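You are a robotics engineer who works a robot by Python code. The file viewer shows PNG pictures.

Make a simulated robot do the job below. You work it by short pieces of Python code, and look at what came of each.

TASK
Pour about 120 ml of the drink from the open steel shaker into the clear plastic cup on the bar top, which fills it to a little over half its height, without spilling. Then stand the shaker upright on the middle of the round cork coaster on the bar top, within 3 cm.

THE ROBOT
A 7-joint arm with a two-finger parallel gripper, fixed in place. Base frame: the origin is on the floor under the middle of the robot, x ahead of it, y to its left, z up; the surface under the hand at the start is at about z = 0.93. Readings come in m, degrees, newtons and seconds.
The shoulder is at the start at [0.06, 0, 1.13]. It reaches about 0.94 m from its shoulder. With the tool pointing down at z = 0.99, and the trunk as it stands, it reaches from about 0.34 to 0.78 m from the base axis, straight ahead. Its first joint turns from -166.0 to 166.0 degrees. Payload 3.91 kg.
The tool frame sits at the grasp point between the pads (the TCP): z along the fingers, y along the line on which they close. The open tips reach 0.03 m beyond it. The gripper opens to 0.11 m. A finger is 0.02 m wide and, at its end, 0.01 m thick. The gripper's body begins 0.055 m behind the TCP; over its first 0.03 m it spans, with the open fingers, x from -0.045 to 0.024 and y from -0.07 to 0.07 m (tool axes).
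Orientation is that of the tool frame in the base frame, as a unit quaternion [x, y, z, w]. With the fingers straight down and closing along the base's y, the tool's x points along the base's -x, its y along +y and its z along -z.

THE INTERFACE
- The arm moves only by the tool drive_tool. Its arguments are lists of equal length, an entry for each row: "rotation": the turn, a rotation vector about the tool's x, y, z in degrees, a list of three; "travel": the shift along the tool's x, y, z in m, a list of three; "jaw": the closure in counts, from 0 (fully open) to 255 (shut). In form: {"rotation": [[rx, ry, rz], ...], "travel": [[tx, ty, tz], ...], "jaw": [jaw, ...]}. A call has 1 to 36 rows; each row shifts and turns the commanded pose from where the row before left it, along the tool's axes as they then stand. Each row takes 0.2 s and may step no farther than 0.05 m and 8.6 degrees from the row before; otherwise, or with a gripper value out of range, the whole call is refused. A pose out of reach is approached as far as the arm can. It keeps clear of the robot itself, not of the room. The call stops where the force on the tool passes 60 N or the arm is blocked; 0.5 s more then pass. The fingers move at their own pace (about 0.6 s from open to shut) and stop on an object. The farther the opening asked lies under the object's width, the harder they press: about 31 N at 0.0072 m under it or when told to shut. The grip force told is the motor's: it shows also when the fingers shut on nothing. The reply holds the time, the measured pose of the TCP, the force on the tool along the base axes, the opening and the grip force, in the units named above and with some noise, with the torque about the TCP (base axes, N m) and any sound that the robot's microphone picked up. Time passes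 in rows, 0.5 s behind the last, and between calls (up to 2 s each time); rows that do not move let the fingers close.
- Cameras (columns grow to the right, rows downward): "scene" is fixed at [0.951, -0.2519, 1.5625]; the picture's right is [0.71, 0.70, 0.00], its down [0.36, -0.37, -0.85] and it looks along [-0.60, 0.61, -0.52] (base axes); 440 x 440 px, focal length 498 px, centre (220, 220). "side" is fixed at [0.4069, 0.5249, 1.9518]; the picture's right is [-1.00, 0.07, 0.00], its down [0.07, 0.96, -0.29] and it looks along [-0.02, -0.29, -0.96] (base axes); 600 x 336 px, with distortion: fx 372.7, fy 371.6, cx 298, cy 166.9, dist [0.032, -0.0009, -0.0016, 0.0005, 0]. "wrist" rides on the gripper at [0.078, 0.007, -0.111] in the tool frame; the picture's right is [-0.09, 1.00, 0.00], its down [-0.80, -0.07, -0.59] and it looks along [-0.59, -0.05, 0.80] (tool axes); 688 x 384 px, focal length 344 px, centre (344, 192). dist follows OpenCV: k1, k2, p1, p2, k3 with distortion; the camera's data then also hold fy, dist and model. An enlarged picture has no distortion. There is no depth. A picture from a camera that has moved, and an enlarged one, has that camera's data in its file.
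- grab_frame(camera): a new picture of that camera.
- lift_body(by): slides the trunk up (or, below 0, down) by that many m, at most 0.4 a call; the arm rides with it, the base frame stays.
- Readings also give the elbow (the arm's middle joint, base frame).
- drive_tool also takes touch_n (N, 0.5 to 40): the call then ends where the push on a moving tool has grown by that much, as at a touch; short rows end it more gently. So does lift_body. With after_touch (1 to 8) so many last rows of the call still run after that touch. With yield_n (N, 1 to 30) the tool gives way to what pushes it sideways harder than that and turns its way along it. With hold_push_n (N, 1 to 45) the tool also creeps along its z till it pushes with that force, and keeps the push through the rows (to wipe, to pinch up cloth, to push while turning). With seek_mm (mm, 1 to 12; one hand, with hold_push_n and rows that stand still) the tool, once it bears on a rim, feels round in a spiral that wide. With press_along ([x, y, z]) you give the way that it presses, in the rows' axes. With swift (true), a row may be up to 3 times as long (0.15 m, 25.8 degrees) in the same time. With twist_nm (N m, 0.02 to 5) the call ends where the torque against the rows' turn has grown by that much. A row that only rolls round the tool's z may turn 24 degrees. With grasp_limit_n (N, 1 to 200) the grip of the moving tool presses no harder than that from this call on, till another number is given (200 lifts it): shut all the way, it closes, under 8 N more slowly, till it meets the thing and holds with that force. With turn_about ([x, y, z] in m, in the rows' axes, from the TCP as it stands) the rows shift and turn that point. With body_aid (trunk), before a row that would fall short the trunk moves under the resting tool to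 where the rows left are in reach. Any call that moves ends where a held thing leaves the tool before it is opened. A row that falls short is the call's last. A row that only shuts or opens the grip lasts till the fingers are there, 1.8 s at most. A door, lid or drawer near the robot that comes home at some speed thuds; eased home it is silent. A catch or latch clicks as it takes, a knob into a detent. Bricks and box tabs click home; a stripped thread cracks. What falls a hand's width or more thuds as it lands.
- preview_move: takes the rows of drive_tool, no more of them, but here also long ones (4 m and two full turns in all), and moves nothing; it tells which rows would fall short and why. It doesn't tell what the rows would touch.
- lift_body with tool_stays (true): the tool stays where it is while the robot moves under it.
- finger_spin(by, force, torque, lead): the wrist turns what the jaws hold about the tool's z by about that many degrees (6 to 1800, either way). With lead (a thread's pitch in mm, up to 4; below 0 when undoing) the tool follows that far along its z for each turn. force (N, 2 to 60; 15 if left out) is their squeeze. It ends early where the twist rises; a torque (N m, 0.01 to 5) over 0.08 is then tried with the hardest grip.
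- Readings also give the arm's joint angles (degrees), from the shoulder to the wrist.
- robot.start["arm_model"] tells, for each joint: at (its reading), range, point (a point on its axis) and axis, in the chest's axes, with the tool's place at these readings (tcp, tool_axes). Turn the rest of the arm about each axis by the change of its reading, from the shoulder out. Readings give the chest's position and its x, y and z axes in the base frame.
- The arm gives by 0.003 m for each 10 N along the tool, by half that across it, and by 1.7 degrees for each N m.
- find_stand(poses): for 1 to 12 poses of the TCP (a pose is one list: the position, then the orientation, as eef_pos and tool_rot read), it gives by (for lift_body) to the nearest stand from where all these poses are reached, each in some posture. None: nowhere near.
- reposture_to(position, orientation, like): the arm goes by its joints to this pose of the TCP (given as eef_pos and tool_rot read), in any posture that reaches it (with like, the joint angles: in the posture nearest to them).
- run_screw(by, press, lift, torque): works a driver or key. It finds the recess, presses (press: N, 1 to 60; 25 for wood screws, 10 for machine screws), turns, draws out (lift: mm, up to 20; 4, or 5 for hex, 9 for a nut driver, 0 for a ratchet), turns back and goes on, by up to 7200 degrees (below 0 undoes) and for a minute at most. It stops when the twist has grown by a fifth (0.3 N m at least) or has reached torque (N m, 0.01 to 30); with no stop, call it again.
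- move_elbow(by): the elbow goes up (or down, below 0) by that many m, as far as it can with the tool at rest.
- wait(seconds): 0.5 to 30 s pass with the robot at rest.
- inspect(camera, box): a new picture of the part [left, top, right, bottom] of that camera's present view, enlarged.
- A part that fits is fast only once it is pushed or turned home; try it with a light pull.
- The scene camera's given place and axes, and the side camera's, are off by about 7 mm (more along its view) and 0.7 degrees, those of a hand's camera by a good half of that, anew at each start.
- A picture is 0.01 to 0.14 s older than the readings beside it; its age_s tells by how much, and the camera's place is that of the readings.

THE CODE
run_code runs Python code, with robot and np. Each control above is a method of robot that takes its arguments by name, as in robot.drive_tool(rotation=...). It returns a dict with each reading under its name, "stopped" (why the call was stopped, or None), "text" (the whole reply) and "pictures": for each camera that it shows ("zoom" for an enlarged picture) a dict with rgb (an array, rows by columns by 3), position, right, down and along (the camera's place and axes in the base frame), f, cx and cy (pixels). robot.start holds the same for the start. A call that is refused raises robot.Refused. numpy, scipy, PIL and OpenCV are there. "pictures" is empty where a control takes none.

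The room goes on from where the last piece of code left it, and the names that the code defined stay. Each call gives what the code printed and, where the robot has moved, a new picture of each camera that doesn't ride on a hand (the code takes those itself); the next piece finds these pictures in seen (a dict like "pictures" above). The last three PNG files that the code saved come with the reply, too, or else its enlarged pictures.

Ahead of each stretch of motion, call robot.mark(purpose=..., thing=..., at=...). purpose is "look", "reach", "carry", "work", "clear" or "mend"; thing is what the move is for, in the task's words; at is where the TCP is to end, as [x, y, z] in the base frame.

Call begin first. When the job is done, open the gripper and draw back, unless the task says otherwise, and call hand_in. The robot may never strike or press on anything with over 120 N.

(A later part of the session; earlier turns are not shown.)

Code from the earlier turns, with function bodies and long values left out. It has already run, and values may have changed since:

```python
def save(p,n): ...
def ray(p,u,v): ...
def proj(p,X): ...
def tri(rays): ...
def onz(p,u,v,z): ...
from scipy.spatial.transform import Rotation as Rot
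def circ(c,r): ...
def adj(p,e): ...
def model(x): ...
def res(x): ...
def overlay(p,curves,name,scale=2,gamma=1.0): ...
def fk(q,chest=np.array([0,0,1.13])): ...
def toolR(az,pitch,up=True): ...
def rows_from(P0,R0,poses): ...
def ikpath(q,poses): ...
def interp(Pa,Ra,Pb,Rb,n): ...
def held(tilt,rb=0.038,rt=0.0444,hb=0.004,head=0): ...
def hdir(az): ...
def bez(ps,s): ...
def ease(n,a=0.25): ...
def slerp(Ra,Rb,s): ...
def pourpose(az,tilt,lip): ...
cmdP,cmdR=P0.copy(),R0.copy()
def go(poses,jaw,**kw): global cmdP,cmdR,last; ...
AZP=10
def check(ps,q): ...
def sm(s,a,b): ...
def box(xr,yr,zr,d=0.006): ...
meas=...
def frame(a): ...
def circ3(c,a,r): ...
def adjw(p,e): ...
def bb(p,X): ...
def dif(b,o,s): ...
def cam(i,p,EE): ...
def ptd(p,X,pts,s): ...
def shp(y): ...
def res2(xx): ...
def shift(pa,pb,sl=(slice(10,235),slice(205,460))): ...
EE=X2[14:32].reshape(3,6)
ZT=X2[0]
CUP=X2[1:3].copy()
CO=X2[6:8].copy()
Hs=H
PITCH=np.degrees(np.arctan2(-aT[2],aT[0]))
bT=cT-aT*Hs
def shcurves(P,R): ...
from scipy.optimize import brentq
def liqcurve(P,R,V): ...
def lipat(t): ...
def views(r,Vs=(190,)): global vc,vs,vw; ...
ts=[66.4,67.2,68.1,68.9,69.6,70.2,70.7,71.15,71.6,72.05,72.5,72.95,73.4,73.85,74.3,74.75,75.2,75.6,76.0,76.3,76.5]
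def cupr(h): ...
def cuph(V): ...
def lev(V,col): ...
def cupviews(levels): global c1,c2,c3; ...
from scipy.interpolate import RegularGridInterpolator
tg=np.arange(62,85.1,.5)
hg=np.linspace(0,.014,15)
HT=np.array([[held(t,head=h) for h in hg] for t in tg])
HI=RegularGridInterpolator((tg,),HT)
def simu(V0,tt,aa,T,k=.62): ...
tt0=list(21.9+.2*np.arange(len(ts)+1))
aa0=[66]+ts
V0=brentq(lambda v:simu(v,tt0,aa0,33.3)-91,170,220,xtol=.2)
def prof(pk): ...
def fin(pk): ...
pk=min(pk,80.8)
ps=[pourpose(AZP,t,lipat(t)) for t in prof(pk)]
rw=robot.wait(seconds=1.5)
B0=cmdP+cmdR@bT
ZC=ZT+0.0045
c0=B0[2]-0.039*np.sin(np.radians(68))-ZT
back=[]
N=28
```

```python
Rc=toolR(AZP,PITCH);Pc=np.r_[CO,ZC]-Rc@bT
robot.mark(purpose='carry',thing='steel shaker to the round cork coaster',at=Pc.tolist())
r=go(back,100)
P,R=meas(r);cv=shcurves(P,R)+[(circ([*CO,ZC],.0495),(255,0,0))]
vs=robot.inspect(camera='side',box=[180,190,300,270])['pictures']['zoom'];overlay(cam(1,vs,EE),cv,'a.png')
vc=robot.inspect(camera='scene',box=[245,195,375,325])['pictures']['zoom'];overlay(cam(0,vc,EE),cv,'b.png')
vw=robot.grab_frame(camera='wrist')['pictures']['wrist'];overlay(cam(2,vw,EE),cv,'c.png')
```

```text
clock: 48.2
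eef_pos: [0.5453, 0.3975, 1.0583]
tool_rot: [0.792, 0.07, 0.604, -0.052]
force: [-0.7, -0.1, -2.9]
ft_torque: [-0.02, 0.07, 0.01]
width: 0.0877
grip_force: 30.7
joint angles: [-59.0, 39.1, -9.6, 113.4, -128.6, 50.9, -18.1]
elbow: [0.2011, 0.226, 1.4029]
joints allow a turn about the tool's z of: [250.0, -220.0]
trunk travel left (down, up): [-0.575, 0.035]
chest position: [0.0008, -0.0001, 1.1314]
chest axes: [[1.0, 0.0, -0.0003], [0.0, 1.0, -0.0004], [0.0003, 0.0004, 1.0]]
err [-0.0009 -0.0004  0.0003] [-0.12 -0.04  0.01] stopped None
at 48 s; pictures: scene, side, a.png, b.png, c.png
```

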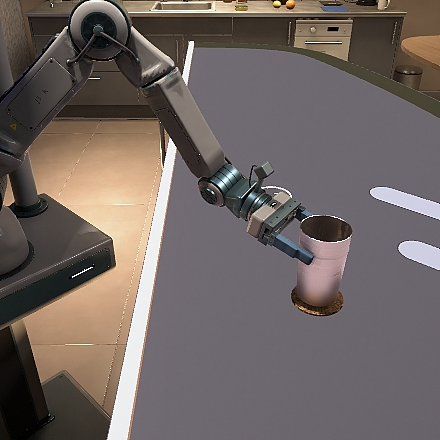

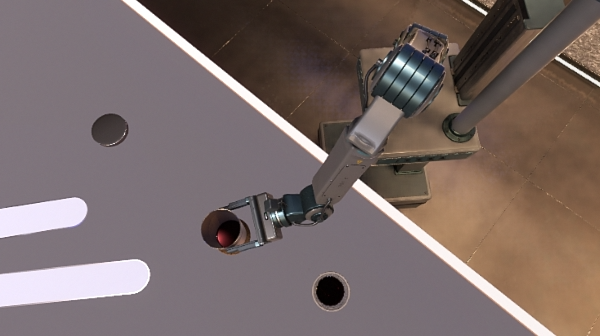

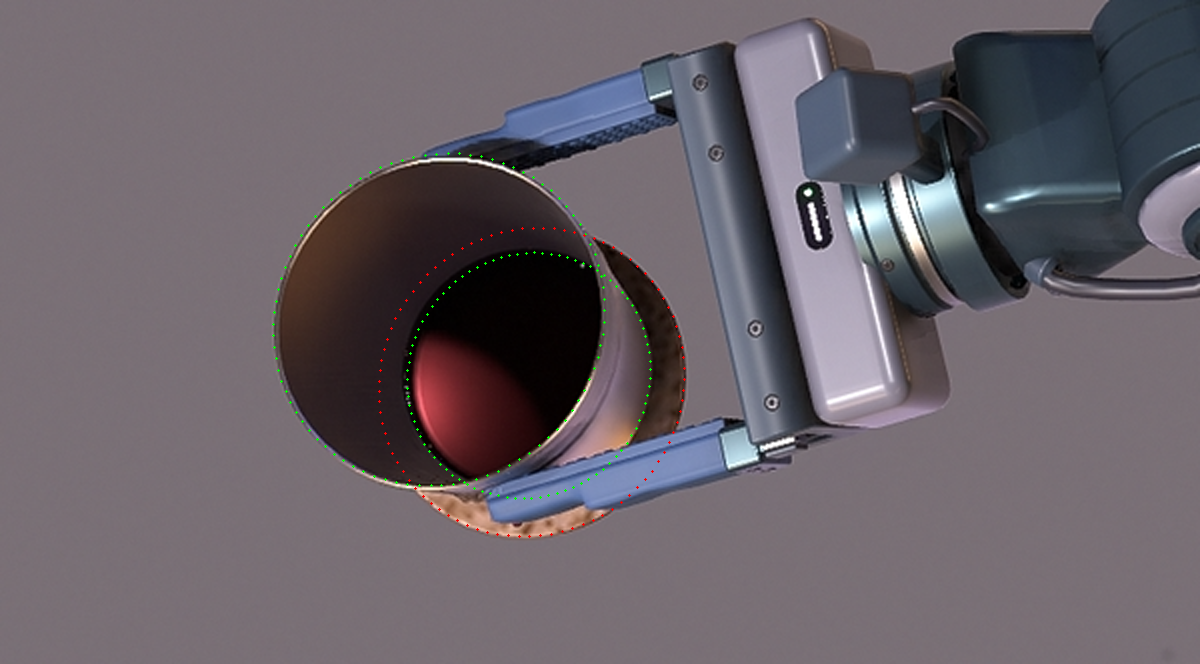

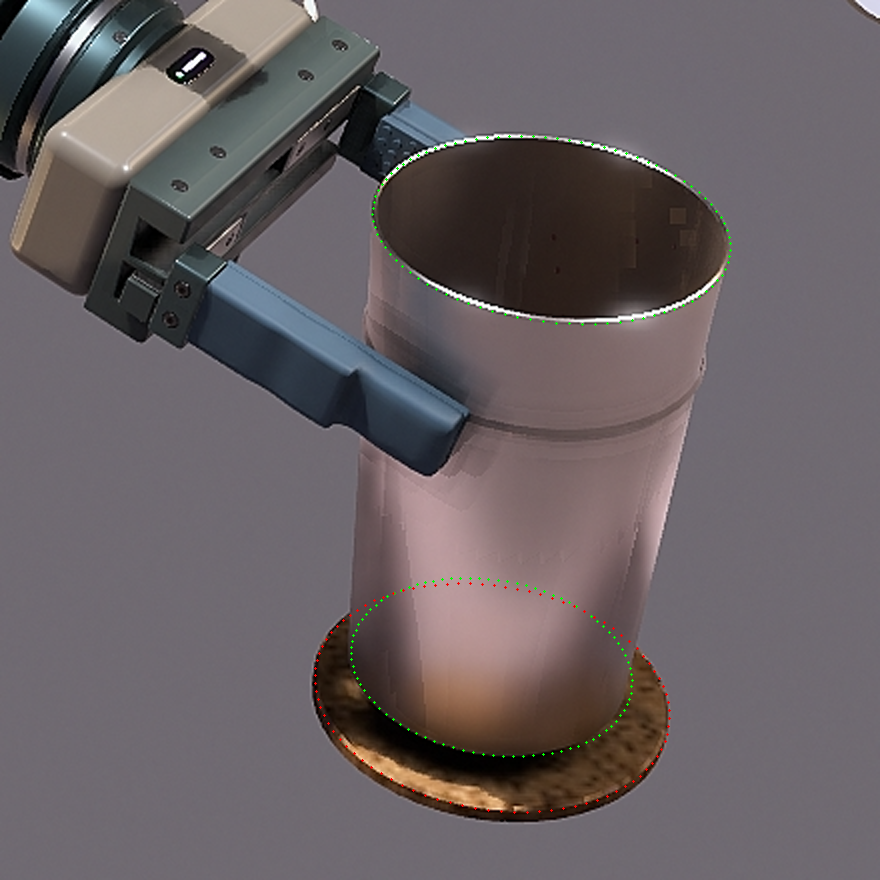

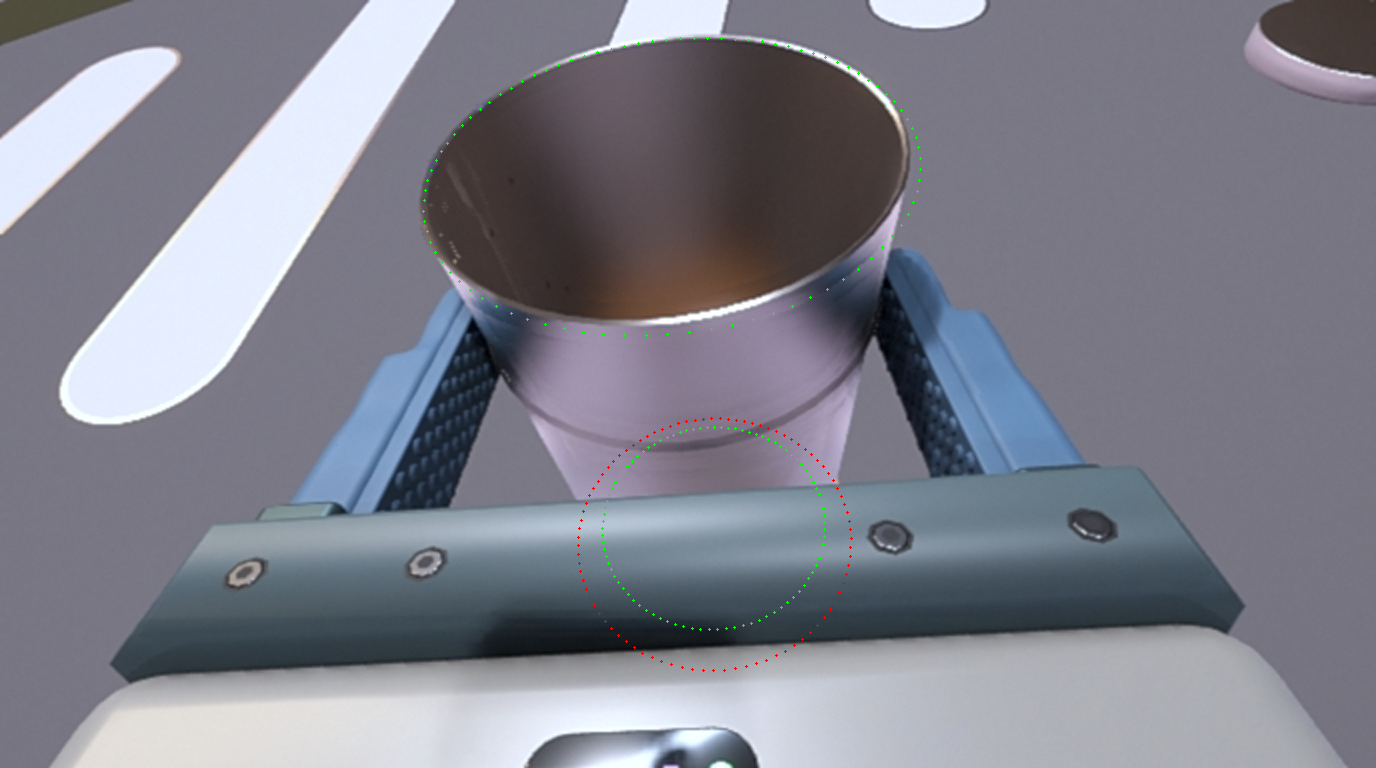

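```python
Pa=cmdP.copy()
ps=[(Pa-[0,0,d],Rc) for d in(.002,.004,.0055,.007,.008,.009,.010)]
r=go(ps,100,touch_n=2.5)
```

```text
clock: 49.9
eef_pos: [0.5463, 0.3981, 1.0518]
tool_rot: [0.792, 0.072, 0.604, -0.054]
force: [0.1, -0.4, -0.9]
ft_torque: [0.02, -0.03, 0.01]
width: 0.0877
grip_force: 31.0
joint angles: [-58.9, 39.8, -9.5, 113.2, -128.9, 51.4, -17.5]
elbow: [0.2049, 0.2313, 1.3972]
joints allow a turn about the tool's z of: [250.0, -230.0]
trunk travel left (down, up): [-0.576, 0.034]
chest position: [0.0007, -0.0003, 1.1314]
chest axes: [[1.0, 0.0, -0.0002], [0.0, 1.0, -0.0003], [0.0002, 0.0003, 1.0]]
stopped in row 6: the force on the tool changed by as much as was asked; the commanded pose now lies on the row's line, as far along as the tool got
err [0.0001 0.0002 0.0038] [-0.08 -0.04  0.33] stopped stopped in row 6: the force on the tool changed by as much as was asked; the commanded pose now lies on the row's line, as far along as the tool got
at 50 s; pictures: scene, side
```

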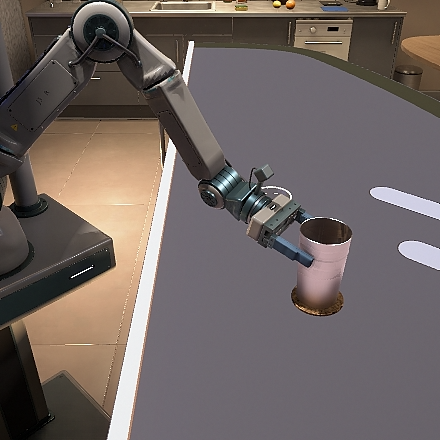

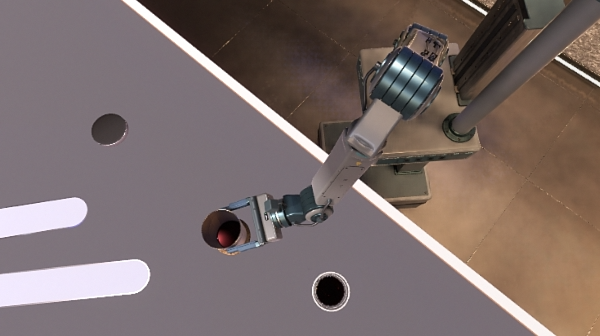

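```python
cmdP=np.r_[Pa[:2],last['eef_pos'][2]];cmdR=Rc
Pf=cmdP-0.10*hdir(AZP)+[0,0,0.07]
robot.mark(purpose='clear',thing='steel shaker',at=Pf.tolist())
ps=[(cmdP.copy(),Rc)]*3+[(bez([cmdP,cmdP-0.06*Rc[:,2],Pf],s),Rc) for s in ease(8,.4)]
r=go(ps,[45,15]+[0]*9)
cv=[(circ([*CO,ZC],.0495),(255,0,0)),(circ([*CO,ZC+.003],.039),(0,255,0)),(circ([*CO,ZC+Hs],.0456),(0,255,0))]
vs=robot.inspect(camera='side',box=[180,195,380,320])['pictures']['zoom'];overlay(cam(1,vs,EE),cv,'a.png')
vc=robot.inspect(camera='scene',box=[225,175,375,325])['pictures']['zoom'];overlay(cam(0,vc,EE),cv,'b.png')
c1=robot.inspect(camera='scene',box=[240,180,305,250])['pictures']['zoom'];overlay(cam(0,c1,EE),[(circ([*CUP,ZT+.042],.0349),(255,255,0))],'c.png',gamma=.8)
```

```text
clock: 52.9
eef_pos: [0.4471, 0.3803, 1.1225]
tool_rot: [0.792, 0.072, 0.604, -0.053]
force: [0.6, -0.7, 0.0]
ft_torque: [0.0, 0.0, 0.01]
width: 0.11
grip_force: 0.0
joint angles: [-66.7, 24.2, -6.6, 126.4, -117.8, 55.8, -25.6]
elbow: [0.1366, 0.1735, 1.4619]
joints allow a turn about the tool's z of: [200.0, -150.0]
trunk travel left (down, up): [-0.576, 0.034]
chest position: [0.0005, -0.0003, 1.1314]
chest axes: [[1.0, 0.0, 0.0], [0.0, 1.0, -0.0003], [0.0, 0.0003, 1.0]]
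err [-0.0007 -0.0003  0.0007] [-0.17 -0.05  0.26] stopped None
at 53 s; pictures: scene, side, a.png, b.png, c.png
```

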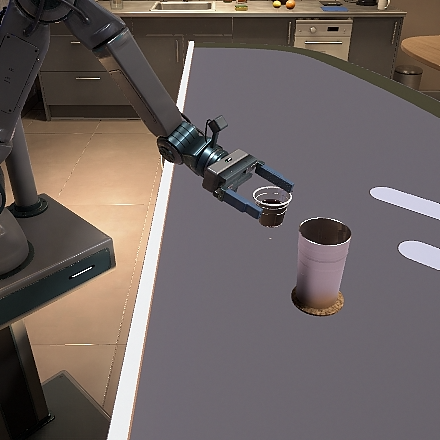

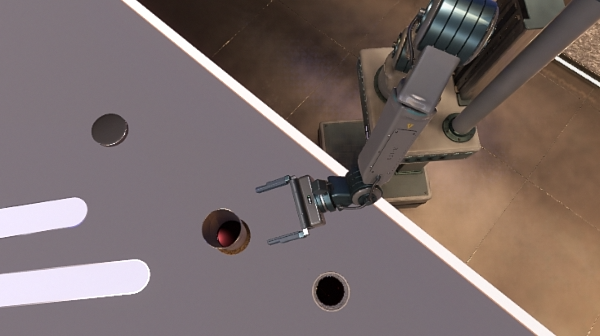

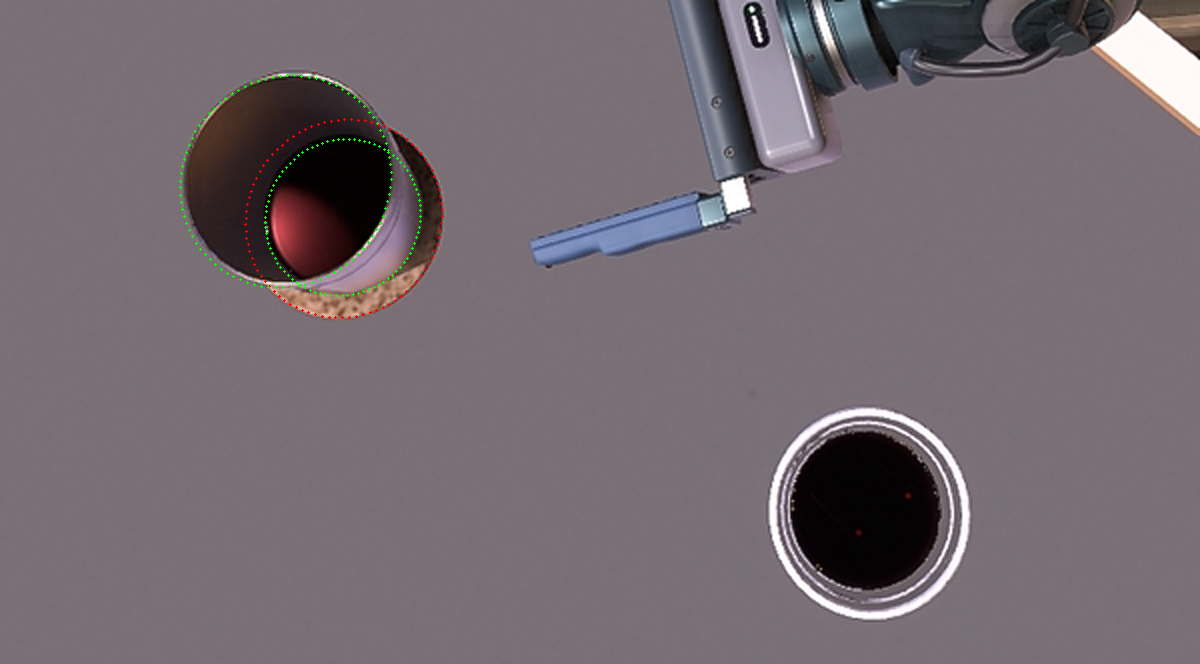

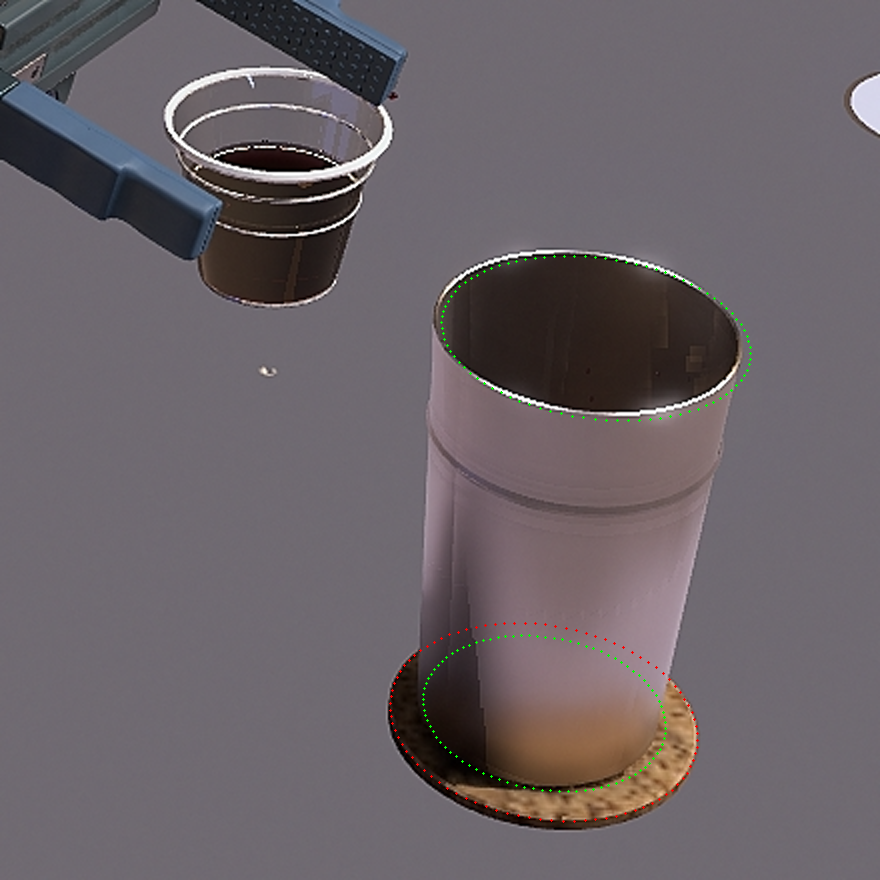

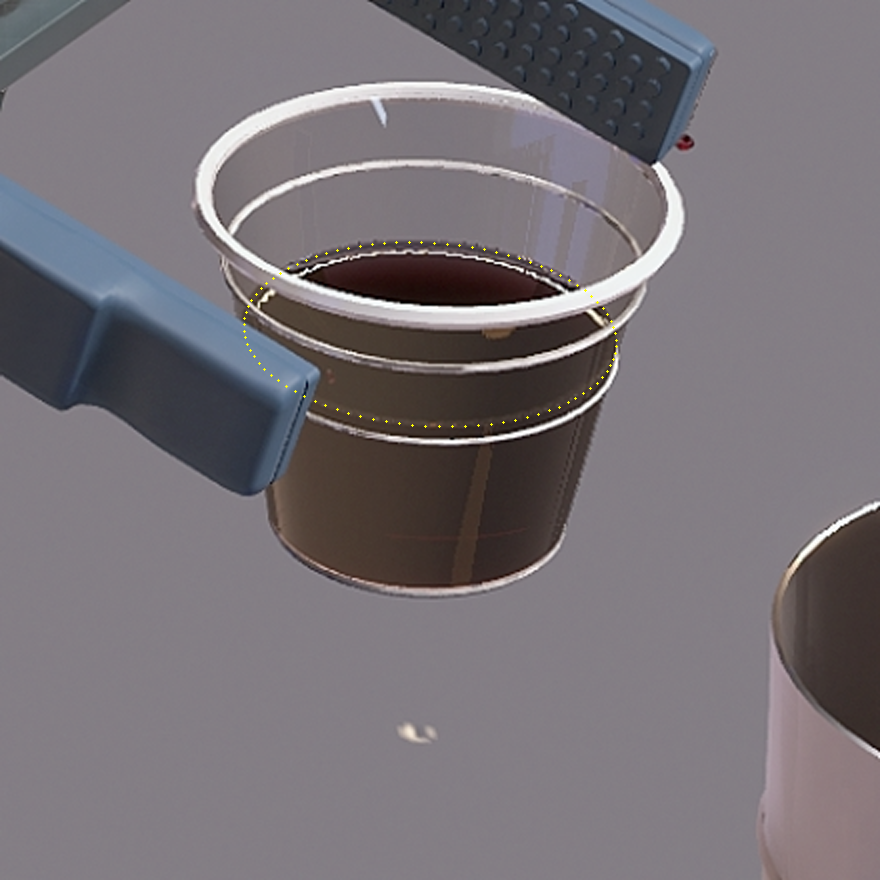

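Request:
hand_in()

```text
Handed in.
```

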